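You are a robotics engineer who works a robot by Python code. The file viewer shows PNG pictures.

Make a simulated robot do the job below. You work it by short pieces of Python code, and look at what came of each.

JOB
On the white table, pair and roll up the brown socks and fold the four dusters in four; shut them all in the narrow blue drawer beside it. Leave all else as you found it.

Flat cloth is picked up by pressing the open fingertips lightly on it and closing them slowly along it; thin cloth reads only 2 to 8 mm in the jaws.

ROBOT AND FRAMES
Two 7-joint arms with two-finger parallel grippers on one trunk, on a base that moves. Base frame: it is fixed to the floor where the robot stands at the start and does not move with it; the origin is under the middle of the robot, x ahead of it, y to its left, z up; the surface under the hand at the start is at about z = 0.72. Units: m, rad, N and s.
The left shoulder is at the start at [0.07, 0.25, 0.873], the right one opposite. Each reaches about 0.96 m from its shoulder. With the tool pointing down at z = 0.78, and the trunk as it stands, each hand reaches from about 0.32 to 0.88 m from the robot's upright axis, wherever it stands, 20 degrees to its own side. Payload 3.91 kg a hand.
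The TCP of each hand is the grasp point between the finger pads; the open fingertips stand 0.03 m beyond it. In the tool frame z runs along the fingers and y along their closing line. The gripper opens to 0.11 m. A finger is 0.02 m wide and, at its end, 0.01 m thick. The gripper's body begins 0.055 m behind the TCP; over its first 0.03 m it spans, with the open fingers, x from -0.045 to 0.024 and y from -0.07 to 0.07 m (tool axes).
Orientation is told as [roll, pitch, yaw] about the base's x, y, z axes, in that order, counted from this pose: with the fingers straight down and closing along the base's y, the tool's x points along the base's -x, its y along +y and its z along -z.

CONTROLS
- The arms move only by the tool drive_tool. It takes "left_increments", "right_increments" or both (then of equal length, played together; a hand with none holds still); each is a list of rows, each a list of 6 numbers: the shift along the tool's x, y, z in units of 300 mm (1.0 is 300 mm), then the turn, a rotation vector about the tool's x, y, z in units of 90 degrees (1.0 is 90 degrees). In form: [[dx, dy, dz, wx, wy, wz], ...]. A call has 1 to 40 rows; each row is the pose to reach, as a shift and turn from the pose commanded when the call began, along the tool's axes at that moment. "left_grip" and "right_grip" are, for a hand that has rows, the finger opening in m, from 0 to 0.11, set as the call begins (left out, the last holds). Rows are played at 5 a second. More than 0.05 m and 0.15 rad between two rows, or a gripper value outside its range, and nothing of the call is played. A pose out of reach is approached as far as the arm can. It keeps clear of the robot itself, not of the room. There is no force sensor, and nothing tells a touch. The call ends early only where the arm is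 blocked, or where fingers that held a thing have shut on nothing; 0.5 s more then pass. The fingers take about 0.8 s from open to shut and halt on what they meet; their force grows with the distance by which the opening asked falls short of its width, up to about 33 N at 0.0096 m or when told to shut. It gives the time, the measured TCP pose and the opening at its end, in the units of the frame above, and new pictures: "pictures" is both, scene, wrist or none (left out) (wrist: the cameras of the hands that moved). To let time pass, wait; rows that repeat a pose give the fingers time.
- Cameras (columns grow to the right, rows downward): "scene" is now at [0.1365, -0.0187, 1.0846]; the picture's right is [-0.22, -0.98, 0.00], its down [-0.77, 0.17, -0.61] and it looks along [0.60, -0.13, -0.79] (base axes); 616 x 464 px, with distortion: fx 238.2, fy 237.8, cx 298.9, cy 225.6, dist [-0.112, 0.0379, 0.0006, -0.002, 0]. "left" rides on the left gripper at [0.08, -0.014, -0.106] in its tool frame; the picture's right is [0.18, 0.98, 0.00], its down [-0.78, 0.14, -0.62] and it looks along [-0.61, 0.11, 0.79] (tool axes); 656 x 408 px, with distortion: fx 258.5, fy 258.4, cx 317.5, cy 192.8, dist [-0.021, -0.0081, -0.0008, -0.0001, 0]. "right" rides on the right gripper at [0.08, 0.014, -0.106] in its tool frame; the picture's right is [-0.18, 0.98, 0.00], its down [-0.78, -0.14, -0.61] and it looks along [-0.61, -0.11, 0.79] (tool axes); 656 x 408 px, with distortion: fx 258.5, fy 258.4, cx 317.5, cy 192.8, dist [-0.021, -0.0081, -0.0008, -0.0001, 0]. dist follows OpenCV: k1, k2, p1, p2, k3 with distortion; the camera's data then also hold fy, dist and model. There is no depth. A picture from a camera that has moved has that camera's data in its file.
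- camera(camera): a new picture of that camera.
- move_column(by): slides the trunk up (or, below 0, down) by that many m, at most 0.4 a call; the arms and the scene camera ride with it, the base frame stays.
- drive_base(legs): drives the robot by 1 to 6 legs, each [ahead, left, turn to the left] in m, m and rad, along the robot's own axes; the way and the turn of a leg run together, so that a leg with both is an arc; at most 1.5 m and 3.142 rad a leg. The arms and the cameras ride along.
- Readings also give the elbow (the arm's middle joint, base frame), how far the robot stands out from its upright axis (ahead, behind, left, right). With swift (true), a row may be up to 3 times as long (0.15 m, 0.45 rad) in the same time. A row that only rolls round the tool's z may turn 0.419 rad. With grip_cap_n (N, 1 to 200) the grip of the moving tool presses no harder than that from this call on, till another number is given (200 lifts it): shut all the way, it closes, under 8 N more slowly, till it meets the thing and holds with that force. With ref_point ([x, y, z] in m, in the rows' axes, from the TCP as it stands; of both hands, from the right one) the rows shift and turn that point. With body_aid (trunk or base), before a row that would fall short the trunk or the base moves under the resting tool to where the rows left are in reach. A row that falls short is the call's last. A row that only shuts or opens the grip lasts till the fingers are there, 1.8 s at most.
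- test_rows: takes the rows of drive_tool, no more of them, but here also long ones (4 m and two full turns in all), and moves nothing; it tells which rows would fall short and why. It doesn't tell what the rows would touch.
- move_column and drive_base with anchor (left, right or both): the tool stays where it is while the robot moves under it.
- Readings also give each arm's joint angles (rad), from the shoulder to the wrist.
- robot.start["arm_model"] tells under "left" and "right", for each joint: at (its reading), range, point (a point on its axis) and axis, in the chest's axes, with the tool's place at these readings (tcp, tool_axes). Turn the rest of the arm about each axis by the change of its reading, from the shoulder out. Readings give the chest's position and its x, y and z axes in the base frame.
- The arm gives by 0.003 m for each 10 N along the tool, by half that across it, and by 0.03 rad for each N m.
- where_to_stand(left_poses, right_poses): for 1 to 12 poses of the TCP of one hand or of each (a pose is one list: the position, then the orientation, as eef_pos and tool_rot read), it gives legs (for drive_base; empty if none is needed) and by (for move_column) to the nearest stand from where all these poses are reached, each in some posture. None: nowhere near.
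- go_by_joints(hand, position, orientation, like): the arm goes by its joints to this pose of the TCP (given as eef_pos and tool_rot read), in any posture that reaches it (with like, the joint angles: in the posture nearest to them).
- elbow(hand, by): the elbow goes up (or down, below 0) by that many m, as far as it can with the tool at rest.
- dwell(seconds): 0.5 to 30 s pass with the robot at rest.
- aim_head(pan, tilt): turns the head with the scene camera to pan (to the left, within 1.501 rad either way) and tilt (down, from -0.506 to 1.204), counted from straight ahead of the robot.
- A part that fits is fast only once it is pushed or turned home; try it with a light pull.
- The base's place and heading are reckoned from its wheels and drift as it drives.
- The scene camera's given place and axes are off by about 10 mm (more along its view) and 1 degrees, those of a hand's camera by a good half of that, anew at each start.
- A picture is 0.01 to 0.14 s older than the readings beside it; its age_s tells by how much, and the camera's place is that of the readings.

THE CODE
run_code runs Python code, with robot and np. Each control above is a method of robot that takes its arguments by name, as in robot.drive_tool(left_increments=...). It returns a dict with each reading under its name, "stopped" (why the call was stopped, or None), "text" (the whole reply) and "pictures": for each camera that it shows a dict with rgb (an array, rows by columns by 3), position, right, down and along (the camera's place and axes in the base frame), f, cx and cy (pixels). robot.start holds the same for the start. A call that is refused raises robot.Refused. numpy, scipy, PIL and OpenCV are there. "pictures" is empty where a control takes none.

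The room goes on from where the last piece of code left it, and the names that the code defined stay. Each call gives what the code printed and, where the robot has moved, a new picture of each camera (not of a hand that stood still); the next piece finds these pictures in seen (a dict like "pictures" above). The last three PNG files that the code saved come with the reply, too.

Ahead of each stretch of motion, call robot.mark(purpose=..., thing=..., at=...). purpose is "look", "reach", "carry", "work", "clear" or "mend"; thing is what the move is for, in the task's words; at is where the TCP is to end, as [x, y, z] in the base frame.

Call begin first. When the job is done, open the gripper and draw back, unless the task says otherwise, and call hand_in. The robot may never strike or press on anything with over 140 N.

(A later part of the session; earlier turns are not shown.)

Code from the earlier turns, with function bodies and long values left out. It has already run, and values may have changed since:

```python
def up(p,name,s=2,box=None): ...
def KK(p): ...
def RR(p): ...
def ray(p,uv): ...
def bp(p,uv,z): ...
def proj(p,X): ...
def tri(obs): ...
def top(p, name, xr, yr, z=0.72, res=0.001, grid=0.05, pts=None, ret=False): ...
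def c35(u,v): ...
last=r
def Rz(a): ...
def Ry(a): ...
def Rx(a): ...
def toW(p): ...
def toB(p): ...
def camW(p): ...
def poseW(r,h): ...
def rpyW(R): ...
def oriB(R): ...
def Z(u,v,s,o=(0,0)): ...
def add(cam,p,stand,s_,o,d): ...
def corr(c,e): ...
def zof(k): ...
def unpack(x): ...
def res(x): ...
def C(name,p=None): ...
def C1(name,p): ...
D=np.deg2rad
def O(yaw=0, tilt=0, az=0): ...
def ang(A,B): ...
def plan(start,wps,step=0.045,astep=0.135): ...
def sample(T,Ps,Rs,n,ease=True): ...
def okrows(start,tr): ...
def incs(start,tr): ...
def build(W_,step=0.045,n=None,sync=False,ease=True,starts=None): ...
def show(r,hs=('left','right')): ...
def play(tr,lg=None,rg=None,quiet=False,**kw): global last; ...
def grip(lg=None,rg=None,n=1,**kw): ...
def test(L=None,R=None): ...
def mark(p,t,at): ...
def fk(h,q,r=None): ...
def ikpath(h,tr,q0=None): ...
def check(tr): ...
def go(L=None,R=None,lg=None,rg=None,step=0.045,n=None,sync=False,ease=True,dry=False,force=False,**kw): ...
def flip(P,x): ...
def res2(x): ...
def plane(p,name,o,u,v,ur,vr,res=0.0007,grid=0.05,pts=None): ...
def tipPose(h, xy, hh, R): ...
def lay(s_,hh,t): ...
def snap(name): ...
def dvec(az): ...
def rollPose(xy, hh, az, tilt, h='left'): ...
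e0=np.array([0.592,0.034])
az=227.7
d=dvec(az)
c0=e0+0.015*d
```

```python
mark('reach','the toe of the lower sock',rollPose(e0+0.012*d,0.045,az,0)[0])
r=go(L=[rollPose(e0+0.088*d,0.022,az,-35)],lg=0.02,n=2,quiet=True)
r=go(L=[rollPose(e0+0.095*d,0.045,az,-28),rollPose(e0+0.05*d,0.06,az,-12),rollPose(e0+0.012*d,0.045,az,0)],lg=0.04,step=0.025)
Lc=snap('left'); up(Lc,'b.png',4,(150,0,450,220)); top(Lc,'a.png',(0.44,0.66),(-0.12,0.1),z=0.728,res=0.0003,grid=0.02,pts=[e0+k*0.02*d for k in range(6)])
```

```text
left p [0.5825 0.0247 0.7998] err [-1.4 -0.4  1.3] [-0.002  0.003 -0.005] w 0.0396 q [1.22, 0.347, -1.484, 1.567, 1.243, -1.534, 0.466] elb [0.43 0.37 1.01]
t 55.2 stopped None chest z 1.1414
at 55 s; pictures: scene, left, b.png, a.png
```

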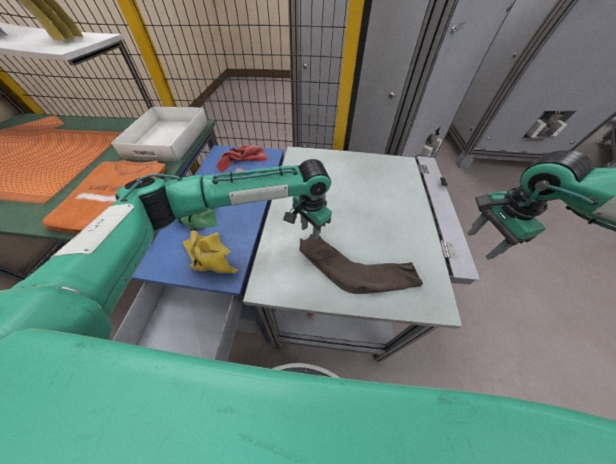

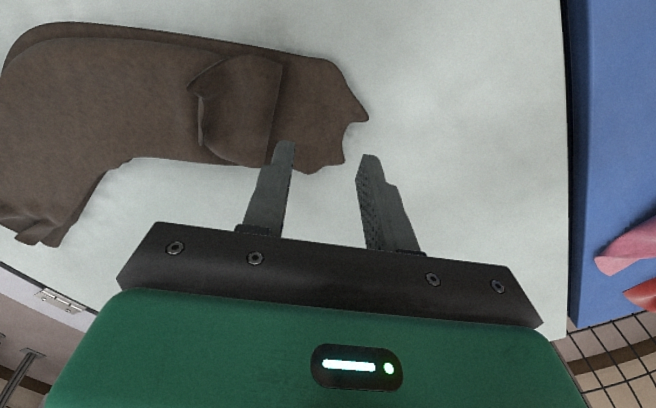

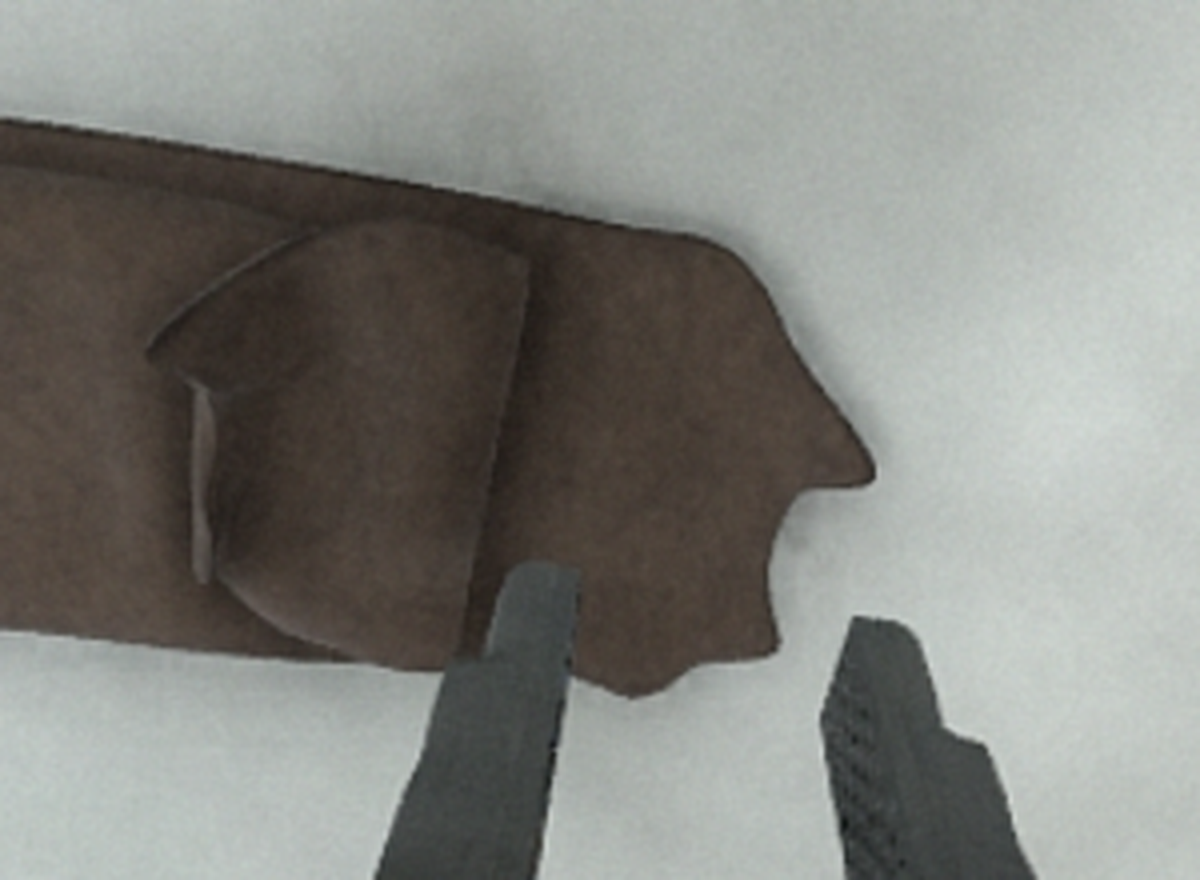

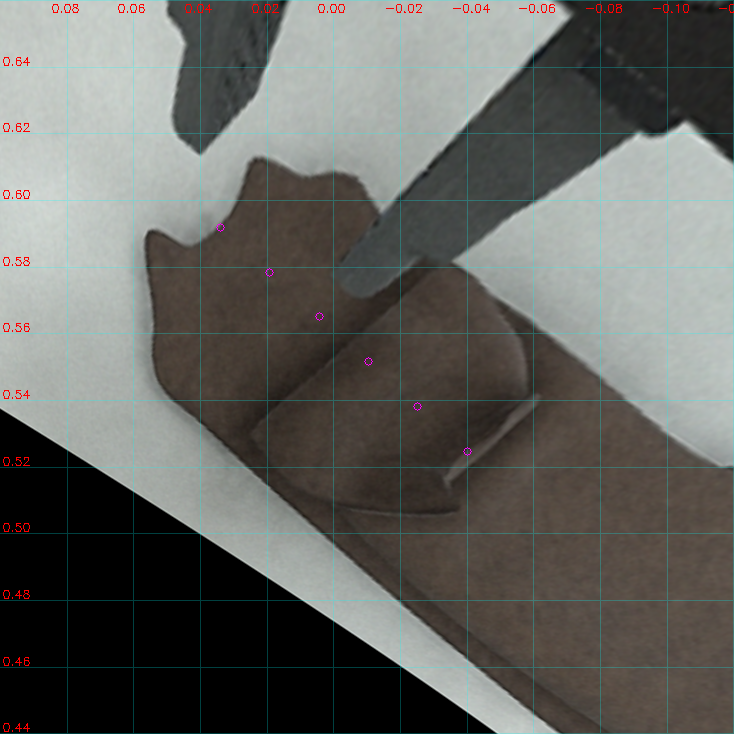

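```python
c0=e0+0.012*d
go(L=[(*rollPose(c0,0.012,az,0),0.02),(*rollPose(c0,-0.001,az,0),0.008)],lg=0.033)
grip(lg=0.0,grip_cap_n=25)
if last['left_gripper_width']>0.0015:
    mark('work','roll up the brown socks',rollPose(e0+0.075*d,0.02,az,-30)[0])
    go(L=[rollPose(e0+0.018*d,0.022,az,-3),rollPose(e0+0.042*d,0.038,az,-15),rollPose(e0+0.064*d,0.032,az,-25),rollPose(e0+0.078*d,0.022,az,-30)],step=0.012)
up(snap('left'),'b.png',4,(150,0,450,250)); up(snap('scene'),'c.png',8,(270,190,400,300))
```

```text
left p [0.5831 0.0241 0.7549] err [-0.9 -1.1  2.4] [-0.002  0.003 -0.005] w 0.0326 q [1.171, 0.33, -1.524, 1.508, 1.199, -1.461, 0.443] elb [0.43 0.36 0.99]
t 56.6 stopped None chest z 1.1428
left p [0.5826 0.0241 0.7549] err [-1.4 -1.   2.4] [-0.003  0.003  0.   ] w 0.0037 q [1.169, 0.332, -1.522, 1.511, 1.197, -1.461, 0.45] elb [0.43 0.36 0.99]
t 57.7 stopped None chest z 1.1427
left p [ 0.5282 -0.036   0.7729] err [-1.2 -1.2  1.4] [-0.003  0.002 -0.002] w 0.0037 q [1.251, 0.077, -1.752, 1.611, 0.895, -1.78, 0.85] elb [0.45 0.26 1.01]
t 60.0 stopped None chest z 1.1426
at 60 s; pictures: scene, left, b.png, c.png
```

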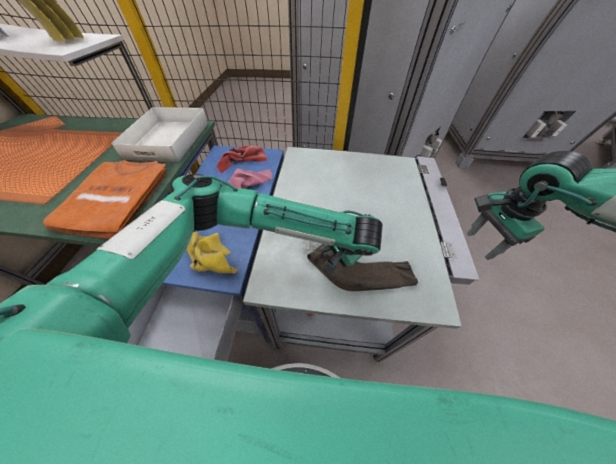

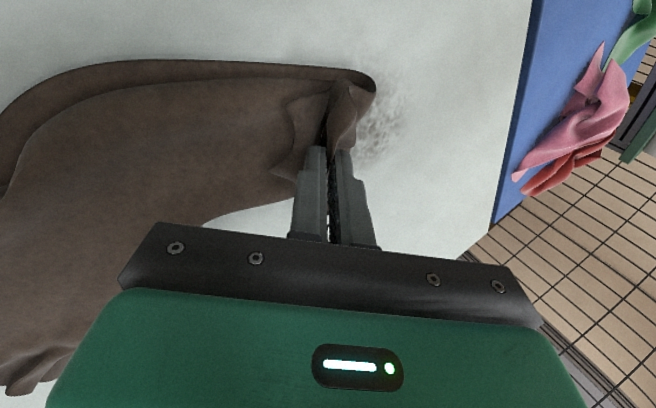

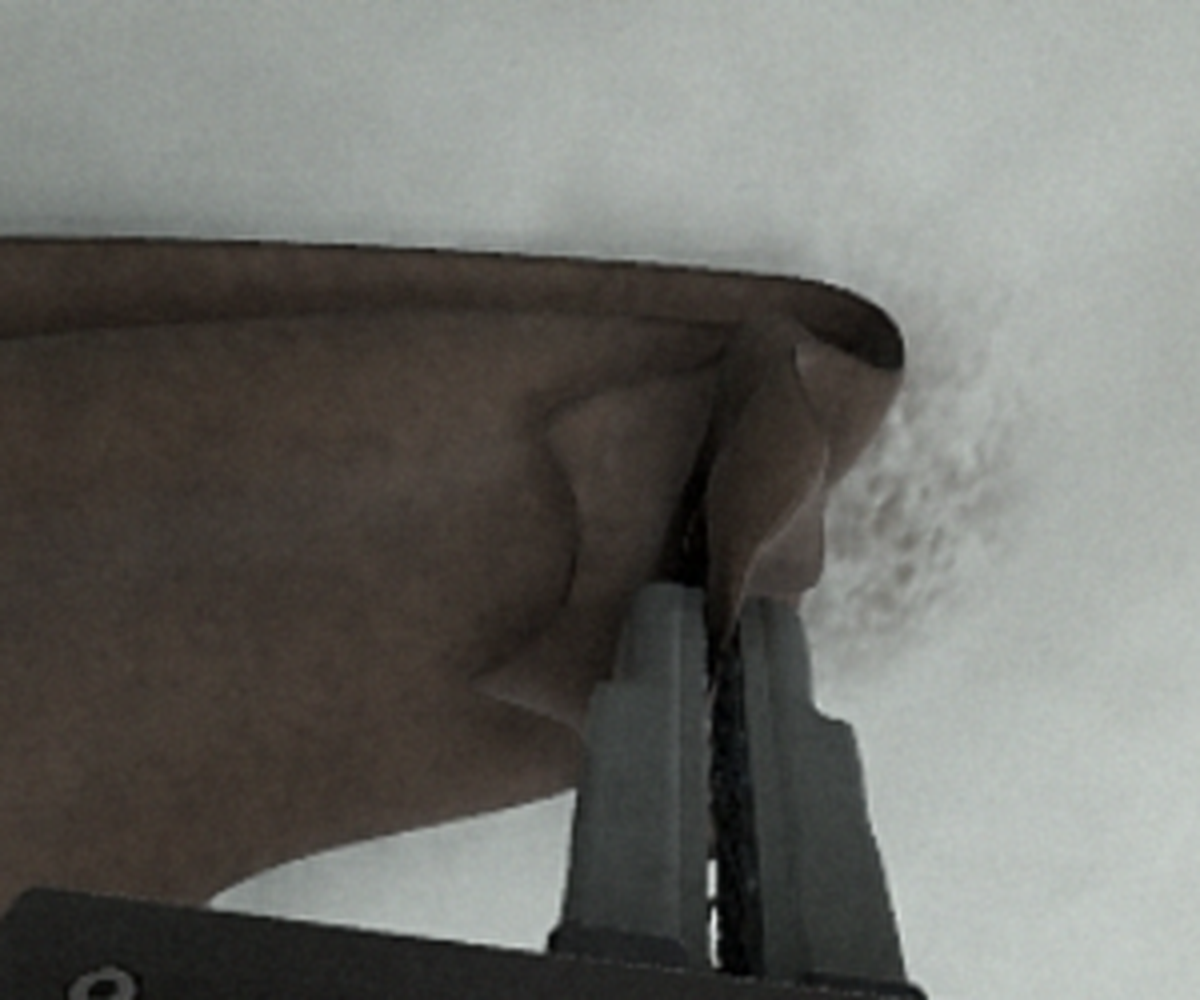

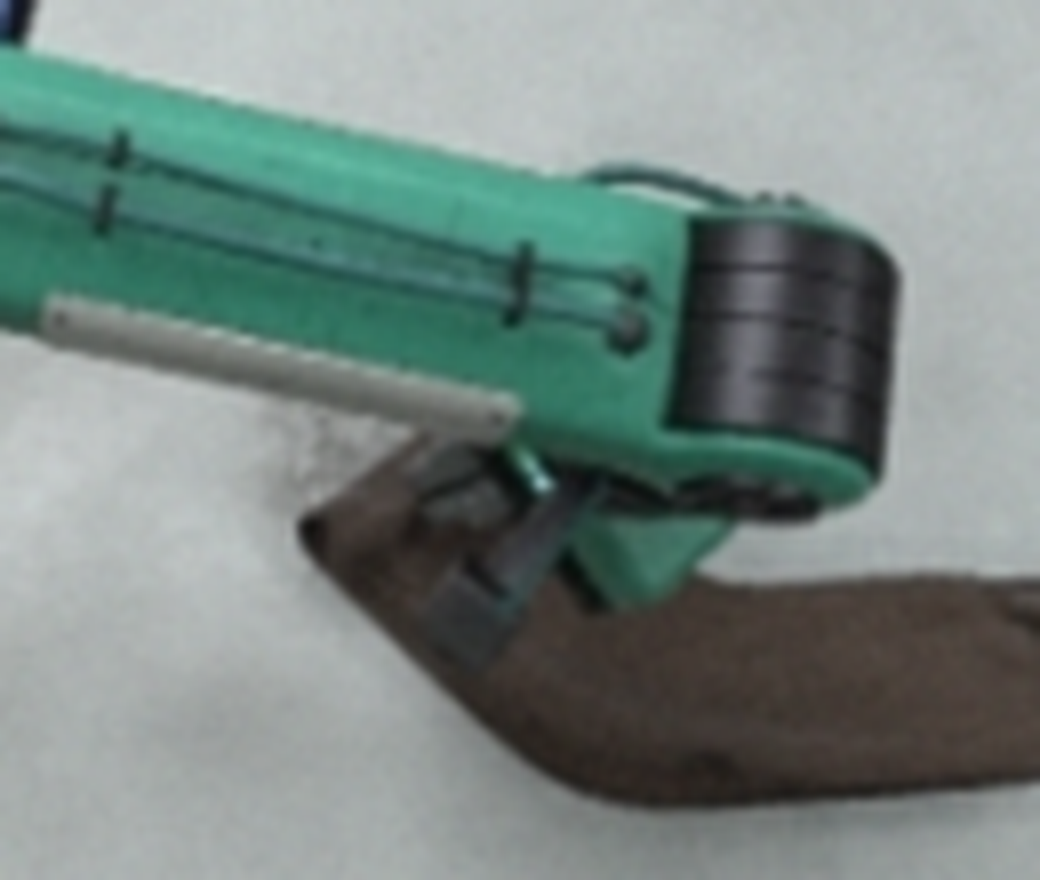

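```python
go(L=[rollPose(e0+0.081*d,0.017,az,-30)],n=1,quiet=True)
mark('reach','the start of the sock roll',rollPose(e0+0.04*d,0.05,az,15)[0])
r=go(L=[rollPose(e0+0.087*d,0.025,az,-30)],lg=0.02,n=2,quiet=True)
r=go(L=[rollPose(e0+0.093*d,0.05,az,-22),rollPose(e0+0.065*d,0.06,az,-3),rollPose(e0+0.035*d,0.05,az,15)],lg=0.04,step=0.025)
Lc=snap('left'); up(Lc,'b.png',4,(150,0,450,220)); top(Lc,'a.png',(0.44,0.66),(-0.12,0.1),z=0.733,res=0.0003,grid=0.02,pts=[e0+k*0.02*d for k in range(7)])
up(snap('scene'),'c.png',8,(280,205,440,310))
```

```text
left p [0.5716 0.0125 0.8033] err [-2.1 -1.3  0.8] [-0.004  0.001 -0.002] w 0.0396 q [1.143, 0.367, -1.363, 1.522, 1.417, -1.496, 0.36] elb [0.42 0.37 0.99]
t 64.6 stopped None chest z 1.1416
at 65 s; pictures: scene, left, b.png, a.png, c.png
```

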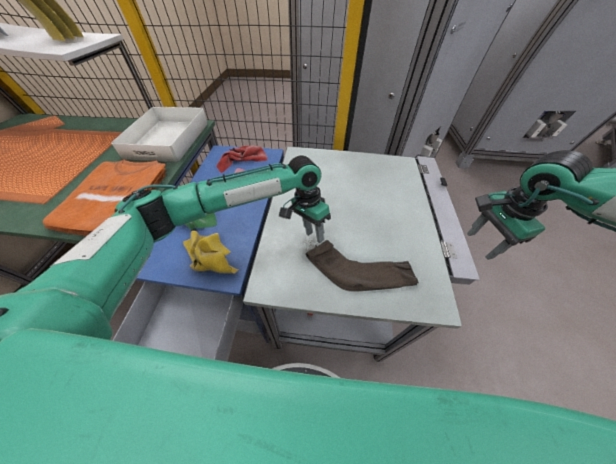

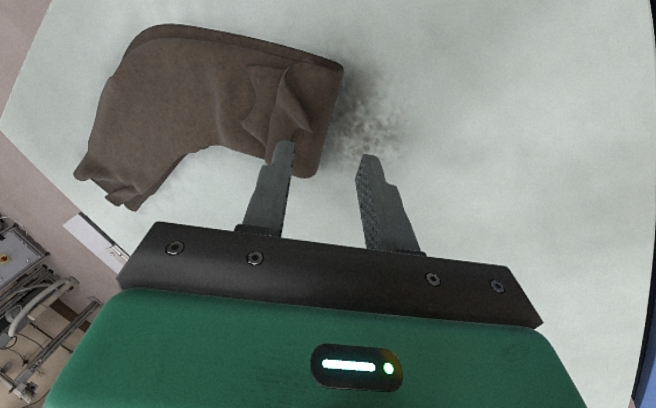

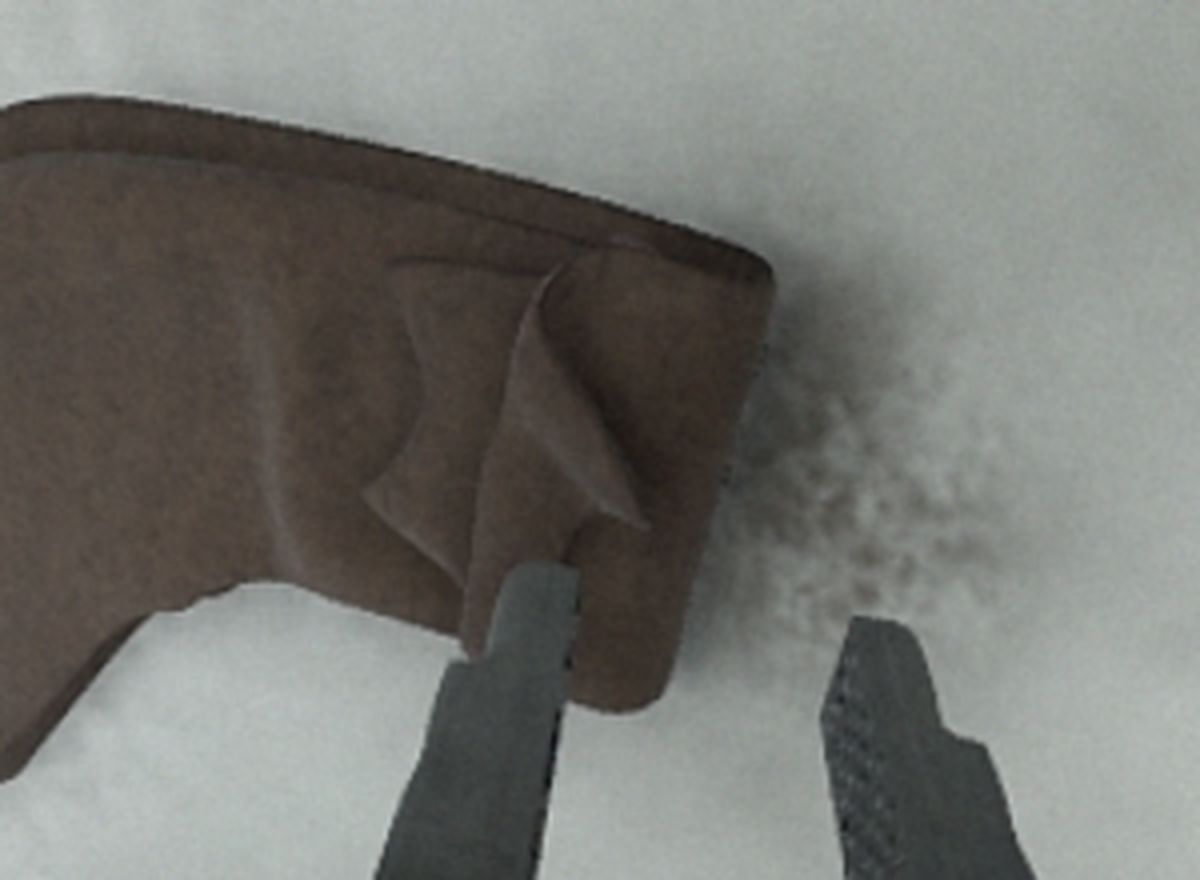

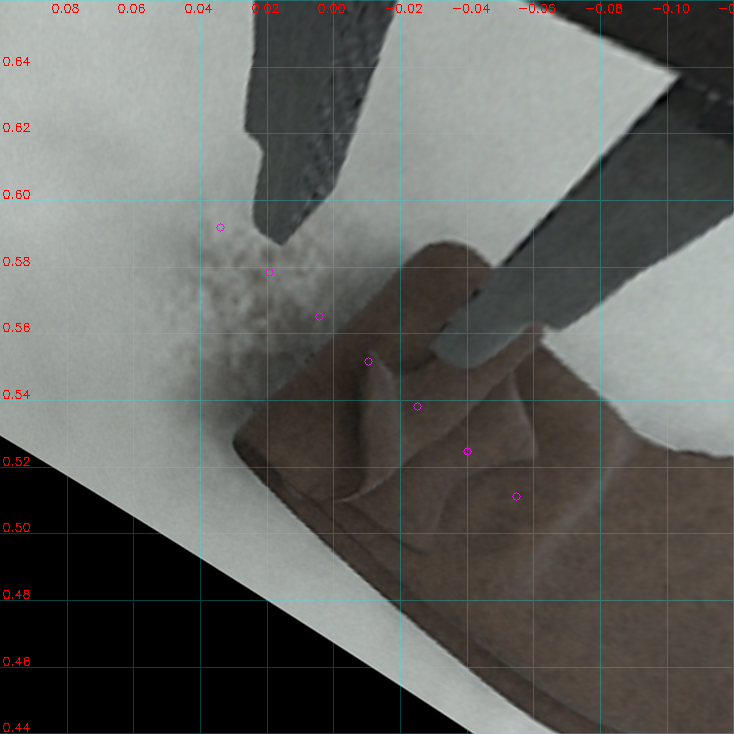

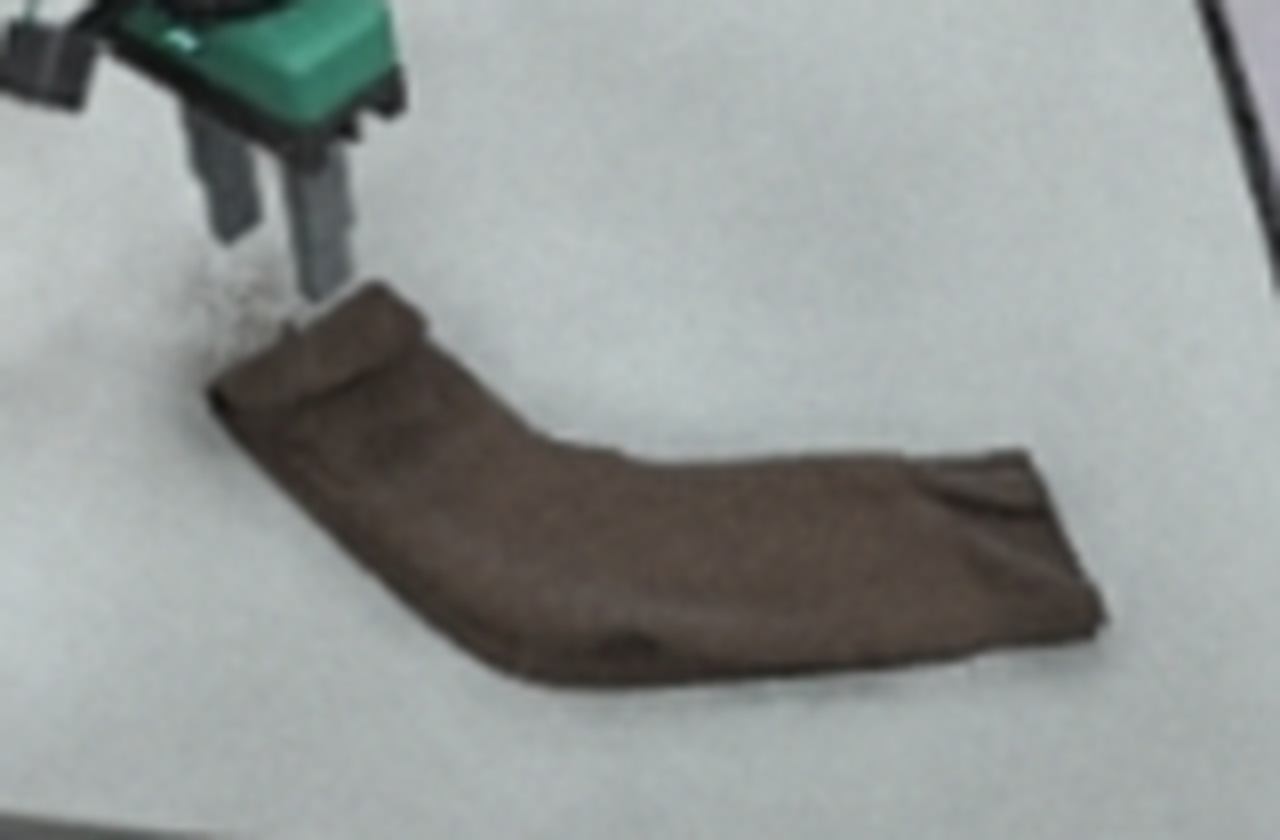

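```python
go(L=[(*rollPose(e0+0.040*d,0.018,az,14),0.02),(*rollPose(e0+0.050*d,0.010,az,13),0.008),(*rollPose(e0+0.055*d,0.0035,az,12),0.006)],lg=0.033)
up(snap('left'),'a.png',5,(200,30,450,230))
go(L=[rollPose(e0+0.061*d,0.002,az,12)],lg=0.018,n=1)
go(L=[rollPose(e0+0.064*d,0.002,az,12)],lg=0.0,n=1,grip_cap_n=15)
grip(lg=0.0)
up(snap('left'),'b.png',5,(200,30,450,230))
```

```text
left p [ 0.5578 -0.0031  0.7586] err [-1.4 -1.1  2.3] [-0.008  0.004 -0.002] w 0.0326 q [1.093, 0.328, -1.412, 1.508, 1.319, -1.447, 0.394] elb [0.41 0.36 0.97]
t 66.1 stopped None chest z 1.1417
left p [ 0.5531 -0.0087  0.7589] err [-2.1 -2.2  4.1] [-0.003  0.002 -0.004] w 0.0178 q [1.093, 0.319, -1.417, 1.515, 1.311, -1.45, 0.41] elb [0.42 0.35 0.97]
t 66.9 stopped None chest z 1.1416
left p [ 0.5513 -0.0106  0.76  ] err [-1.9 -1.9  5.2] [-0.006 -0.001 -0.004] w 0.0063 q [1.091, 0.319, -1.415, 1.522, 1.309, -1.449, 0.415] elb [0.42 0.36 0.97]
t 67.6 stopped None chest z 1.1416
left p [ 0.5514 -0.0106  0.76  ] err [-1.8 -1.9  5.2] [-0.004  0.001 -0.002] w 0.0019 q [1.091, 0.318, -1.415, 1.52, 1.309, -1.45, 0.417] elb [0.42 0.35 0.97]
t 68.1 stopped None chest z 1.1416
at 68 s; pictures: scene, left, a.png, b.png
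```

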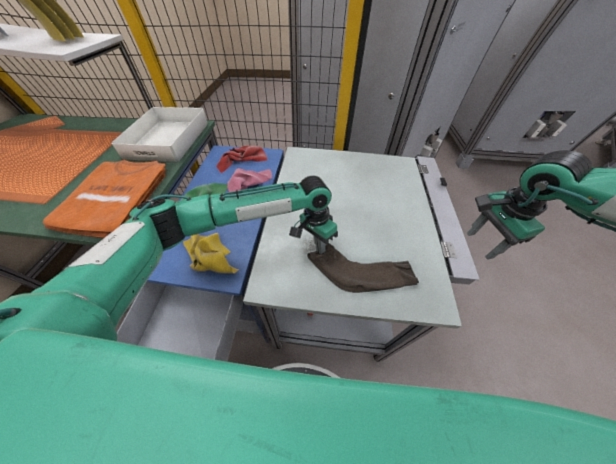

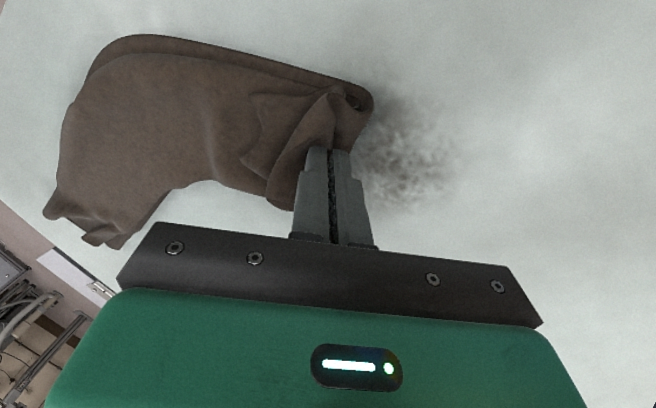

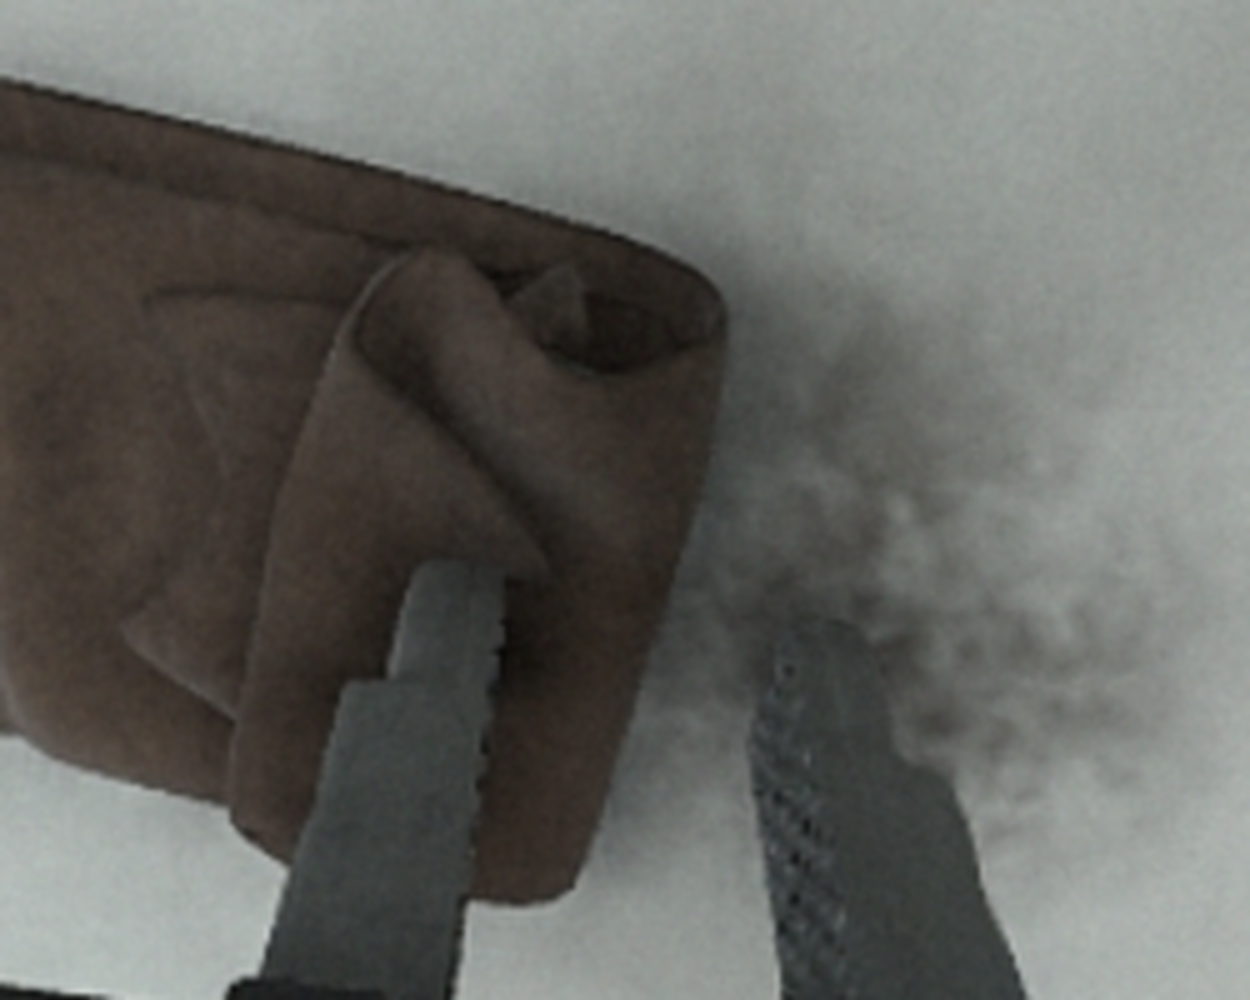

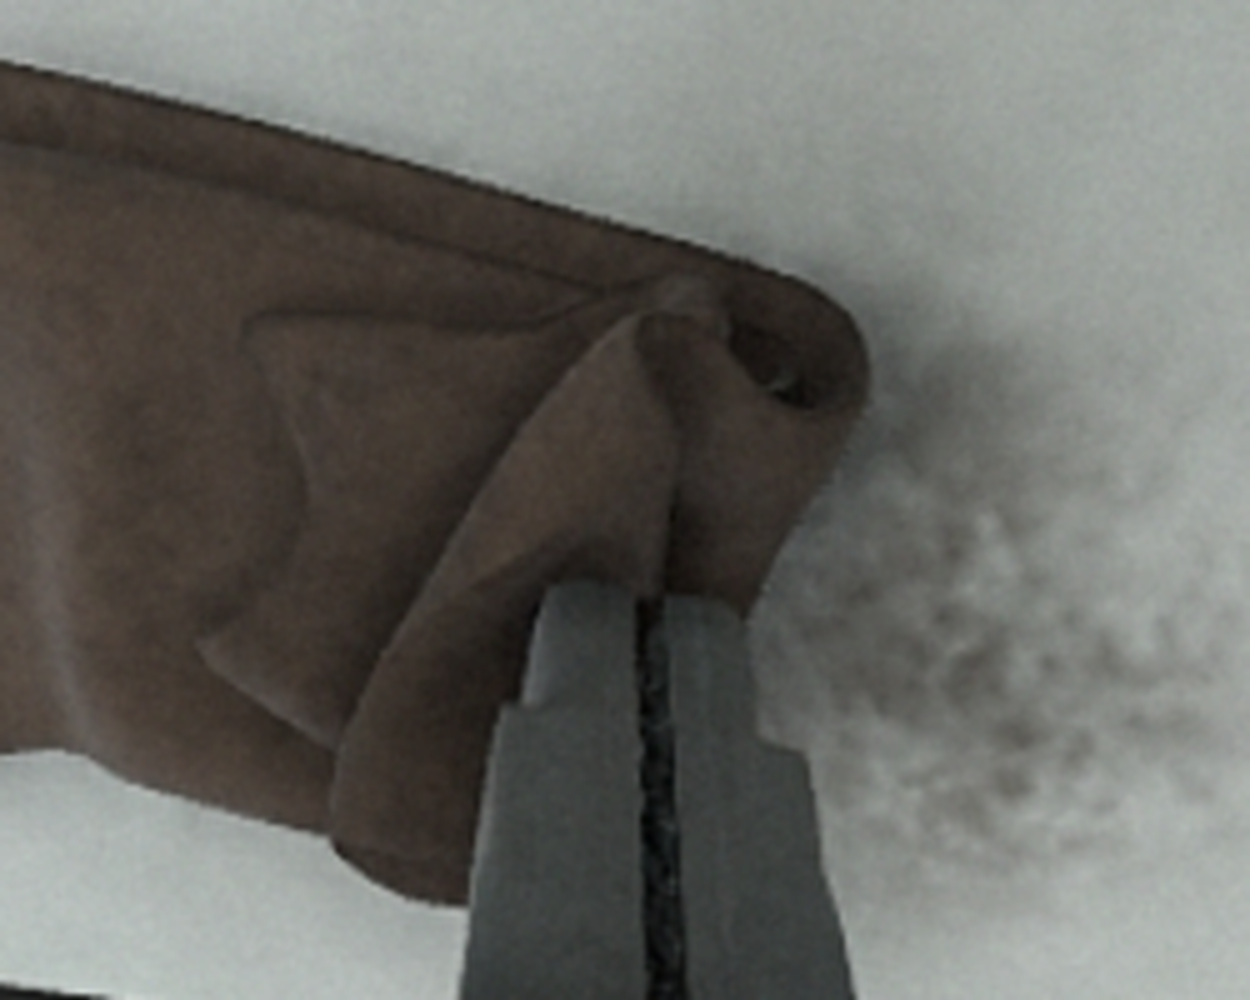

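```python
go(L=[rollPose(e0+0.068*d,0.026,az,5)],step=0.01)
up(snap('left'),'b.png',5,(200,30,450,230)); up(snap('scene'),'c.png',8,(280,205,440,310))
```

```text
left p [ 0.5466 -0.0145  0.7809] err [-1.4 -0.1  1.5] [-0.003 -0.004  0.   ] w 0.0019 q [1.152, 0.3, -1.466, 1.59, 1.241, -1.504, 0.529] elb [0.43 0.35 0.99]
t 69.9 stopped None chest z 1.1418
at 70 s; pictures: scene, left, b.png, c.png
```

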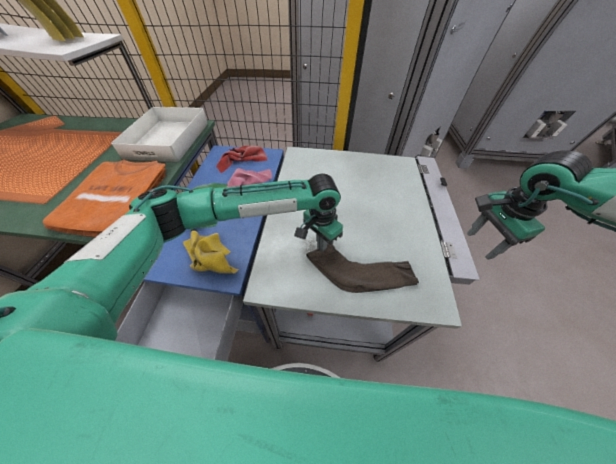

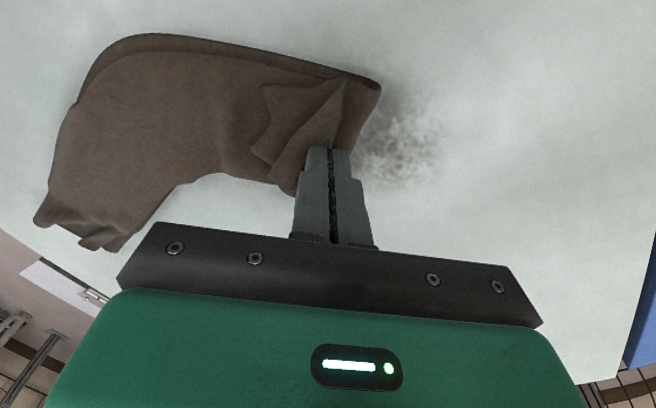

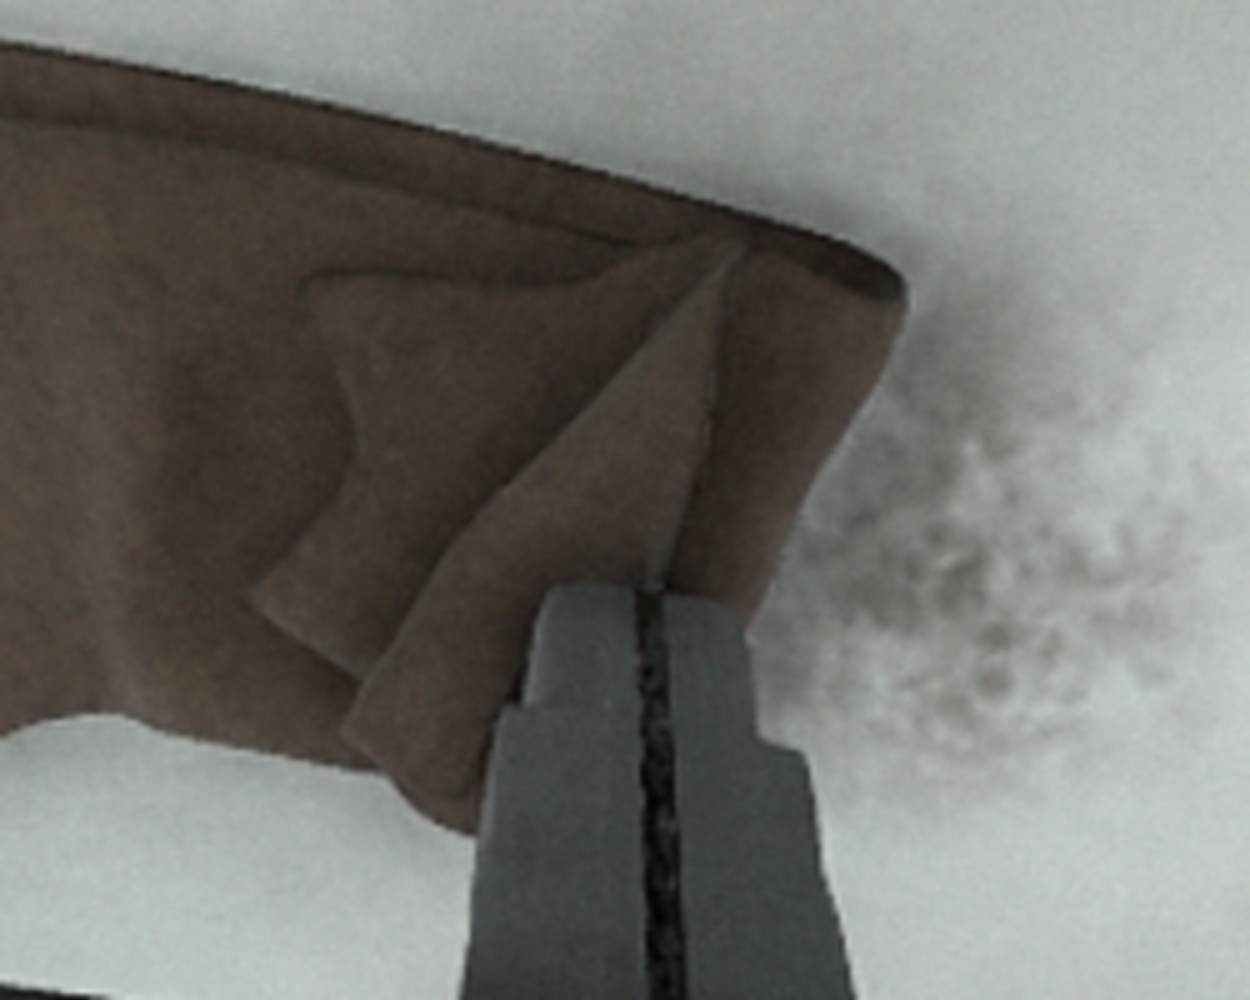

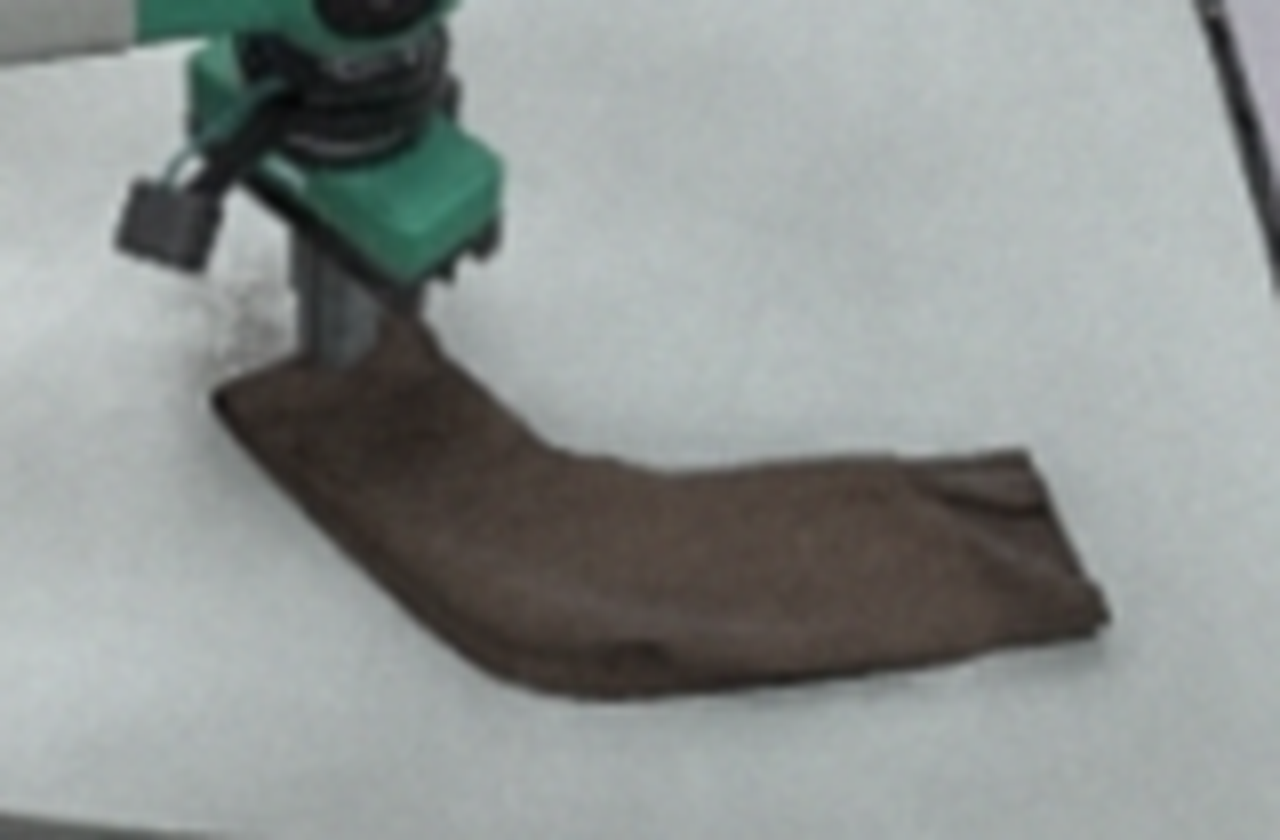

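```python
mark('work','roll up the brown socks',rollPose(e0+0.104*d,0.014,az,-12)[0])
go(L=[rollPose(e0+0.088*d,0.026,az,-5),rollPose(e0+0.104*d,0.014,az,-12)],step=0.01,quiet=True)
r=go(L=[rollPose(e0+0.108*d,0.02,az,-12)],lg=0.02,n=2,quiet=True)
mark('reach','the start of the sock roll',rollPose(e0+0.08*d,0.045,az,5)[0])
r=go(L=[rollPose(e0+0.105*d,0.04,az,-5),rollPose(e0+0.08*d,0.045,az,5)],lg=0.08,step=0.02)
Lc=snap('left'); up(Lc,'b.png',4,(150,0,450,220)); top(Lc,'a.png',(0.44,0.66),(-0.12,0.1),z=0.733,res=0.0003,grid=0.02,pts=[e0+k*0.02*d for k in range(7)])
```

```text
left p [ 0.5387 -0.0233  0.7997] err [-1.2 -0.1  1.3] [-0.003  0.003 -0.002] w 0.0799 q [1.157, 0.286, -1.435, 1.618, 1.253, -1.548, 0.557] elb [0.43 0.34 0.99]
t 73.5 stopped None chest z 1.1418
at 74 s; pictures: scene, left, b.png, a.png
```

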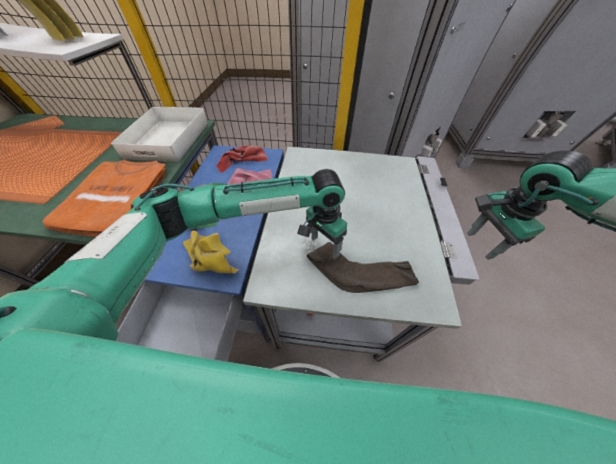

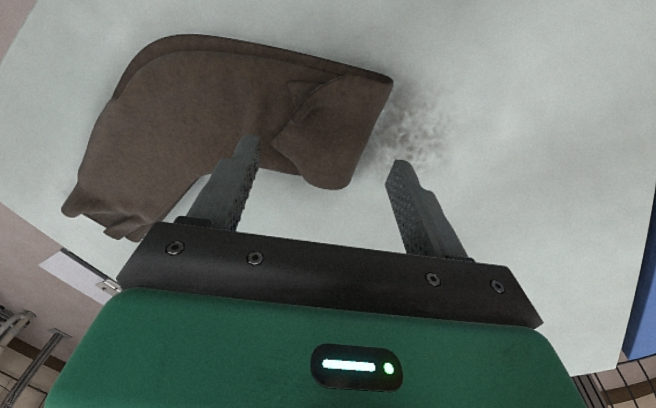

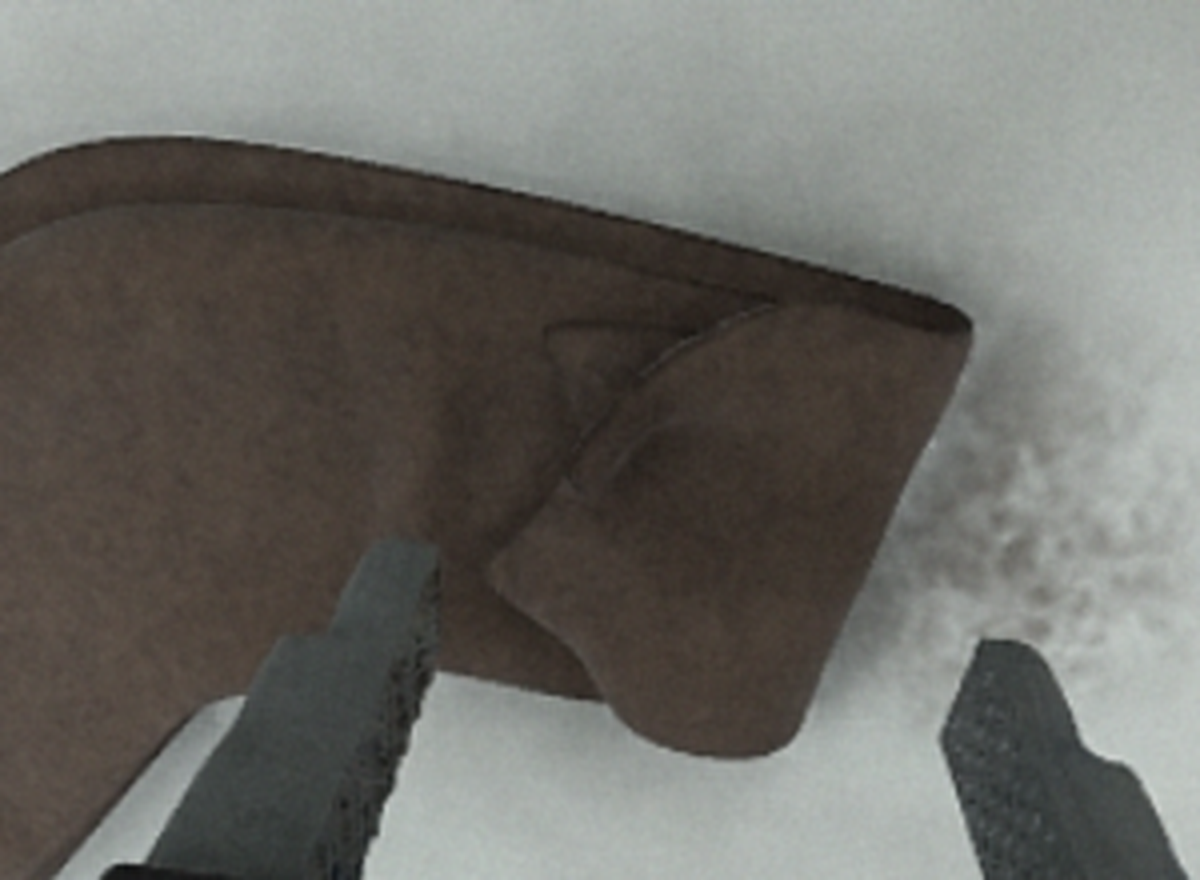

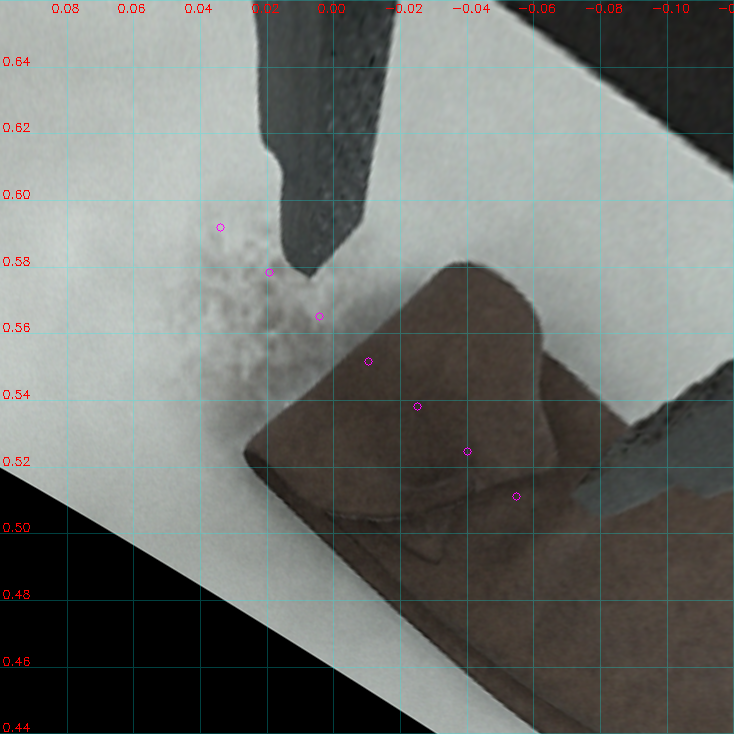

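```python
def frontPose(o,az,sf,w,t,hf=None,press=0.003):
    dd=dvec(az)
    if hf is None: hf=press+0.009*max(0,np.sin(D(-t)))
    return rollPose(o+(sf-w/2*np.cos(D(t)))*dd,hf-w/2*np.sin(D(t)),az,t)
az=229; d=dvec(az); o1=e0+0.08*dvec(227.7)-0.08*d+np.array([0.002,-0.002])
go(L=[(*frontPose(o1,az,0.113,0.071,2,hf=0.015),0.02),(*frontPose(o1,az,0.113,0.071,2,press=0.001),0.008)],lg=0.071)
up(snap('left'),'a.png',5,(200,30,450,230))
mark('work','roll up the brown socks',frontPose(o1,az,0.113,0.05,-14)[0])
go(L=[frontPose(o1,az,0.113,0.057,0,press=0.001)],lg=0.057,n=1,grip_cap_n=200)
up(snap('left'),'b.png',5,(200,30,450,230))
go(L=[frontPose(o1,az,0.113,0.05,-16,press=0.001)],lg=0.05,n=3,ease=False)
up(snap('left'),'c.png',5,(200,30,450,230))
```

```text
left p [ 0.5409 -0.0258  0.7572] err [-1.6 -1.3  4. ] [-0.01   0.002 -0.   ] w 0.0707 q [1.126, 0.264, -1.497, 1.566, 1.173, -1.492, 0.578] elb [0.42 0.33 0.98]
t 74.8 stopped None chest z 1.1417
left p [ 0.5366 -0.0312  0.7585] err [-0.6 -0.6  4. ] [-0.006 -0.004  0.001] w 0.0566 q [1.134, 0.244, -1.513, 1.58, 1.141, -1.515, 0.616] elb [0.43 0.33 0.98]
t 75.5 stopped None chest z 1.1416
left p [ 0.5281 -0.0407  0.766 ] err [-0.8 -0.5  3.3] [-0.007 -0.     0.001] w 0.0496 q [1.189, 0.148, -1.625, 1.606, 0.984, -1.665, 0.771] elb [0.44 0.29 0.99]
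t 76.6 stopped None chest z 1.1415
at 77 s; pictures: scene, left, a.png, b.png, c.png
```

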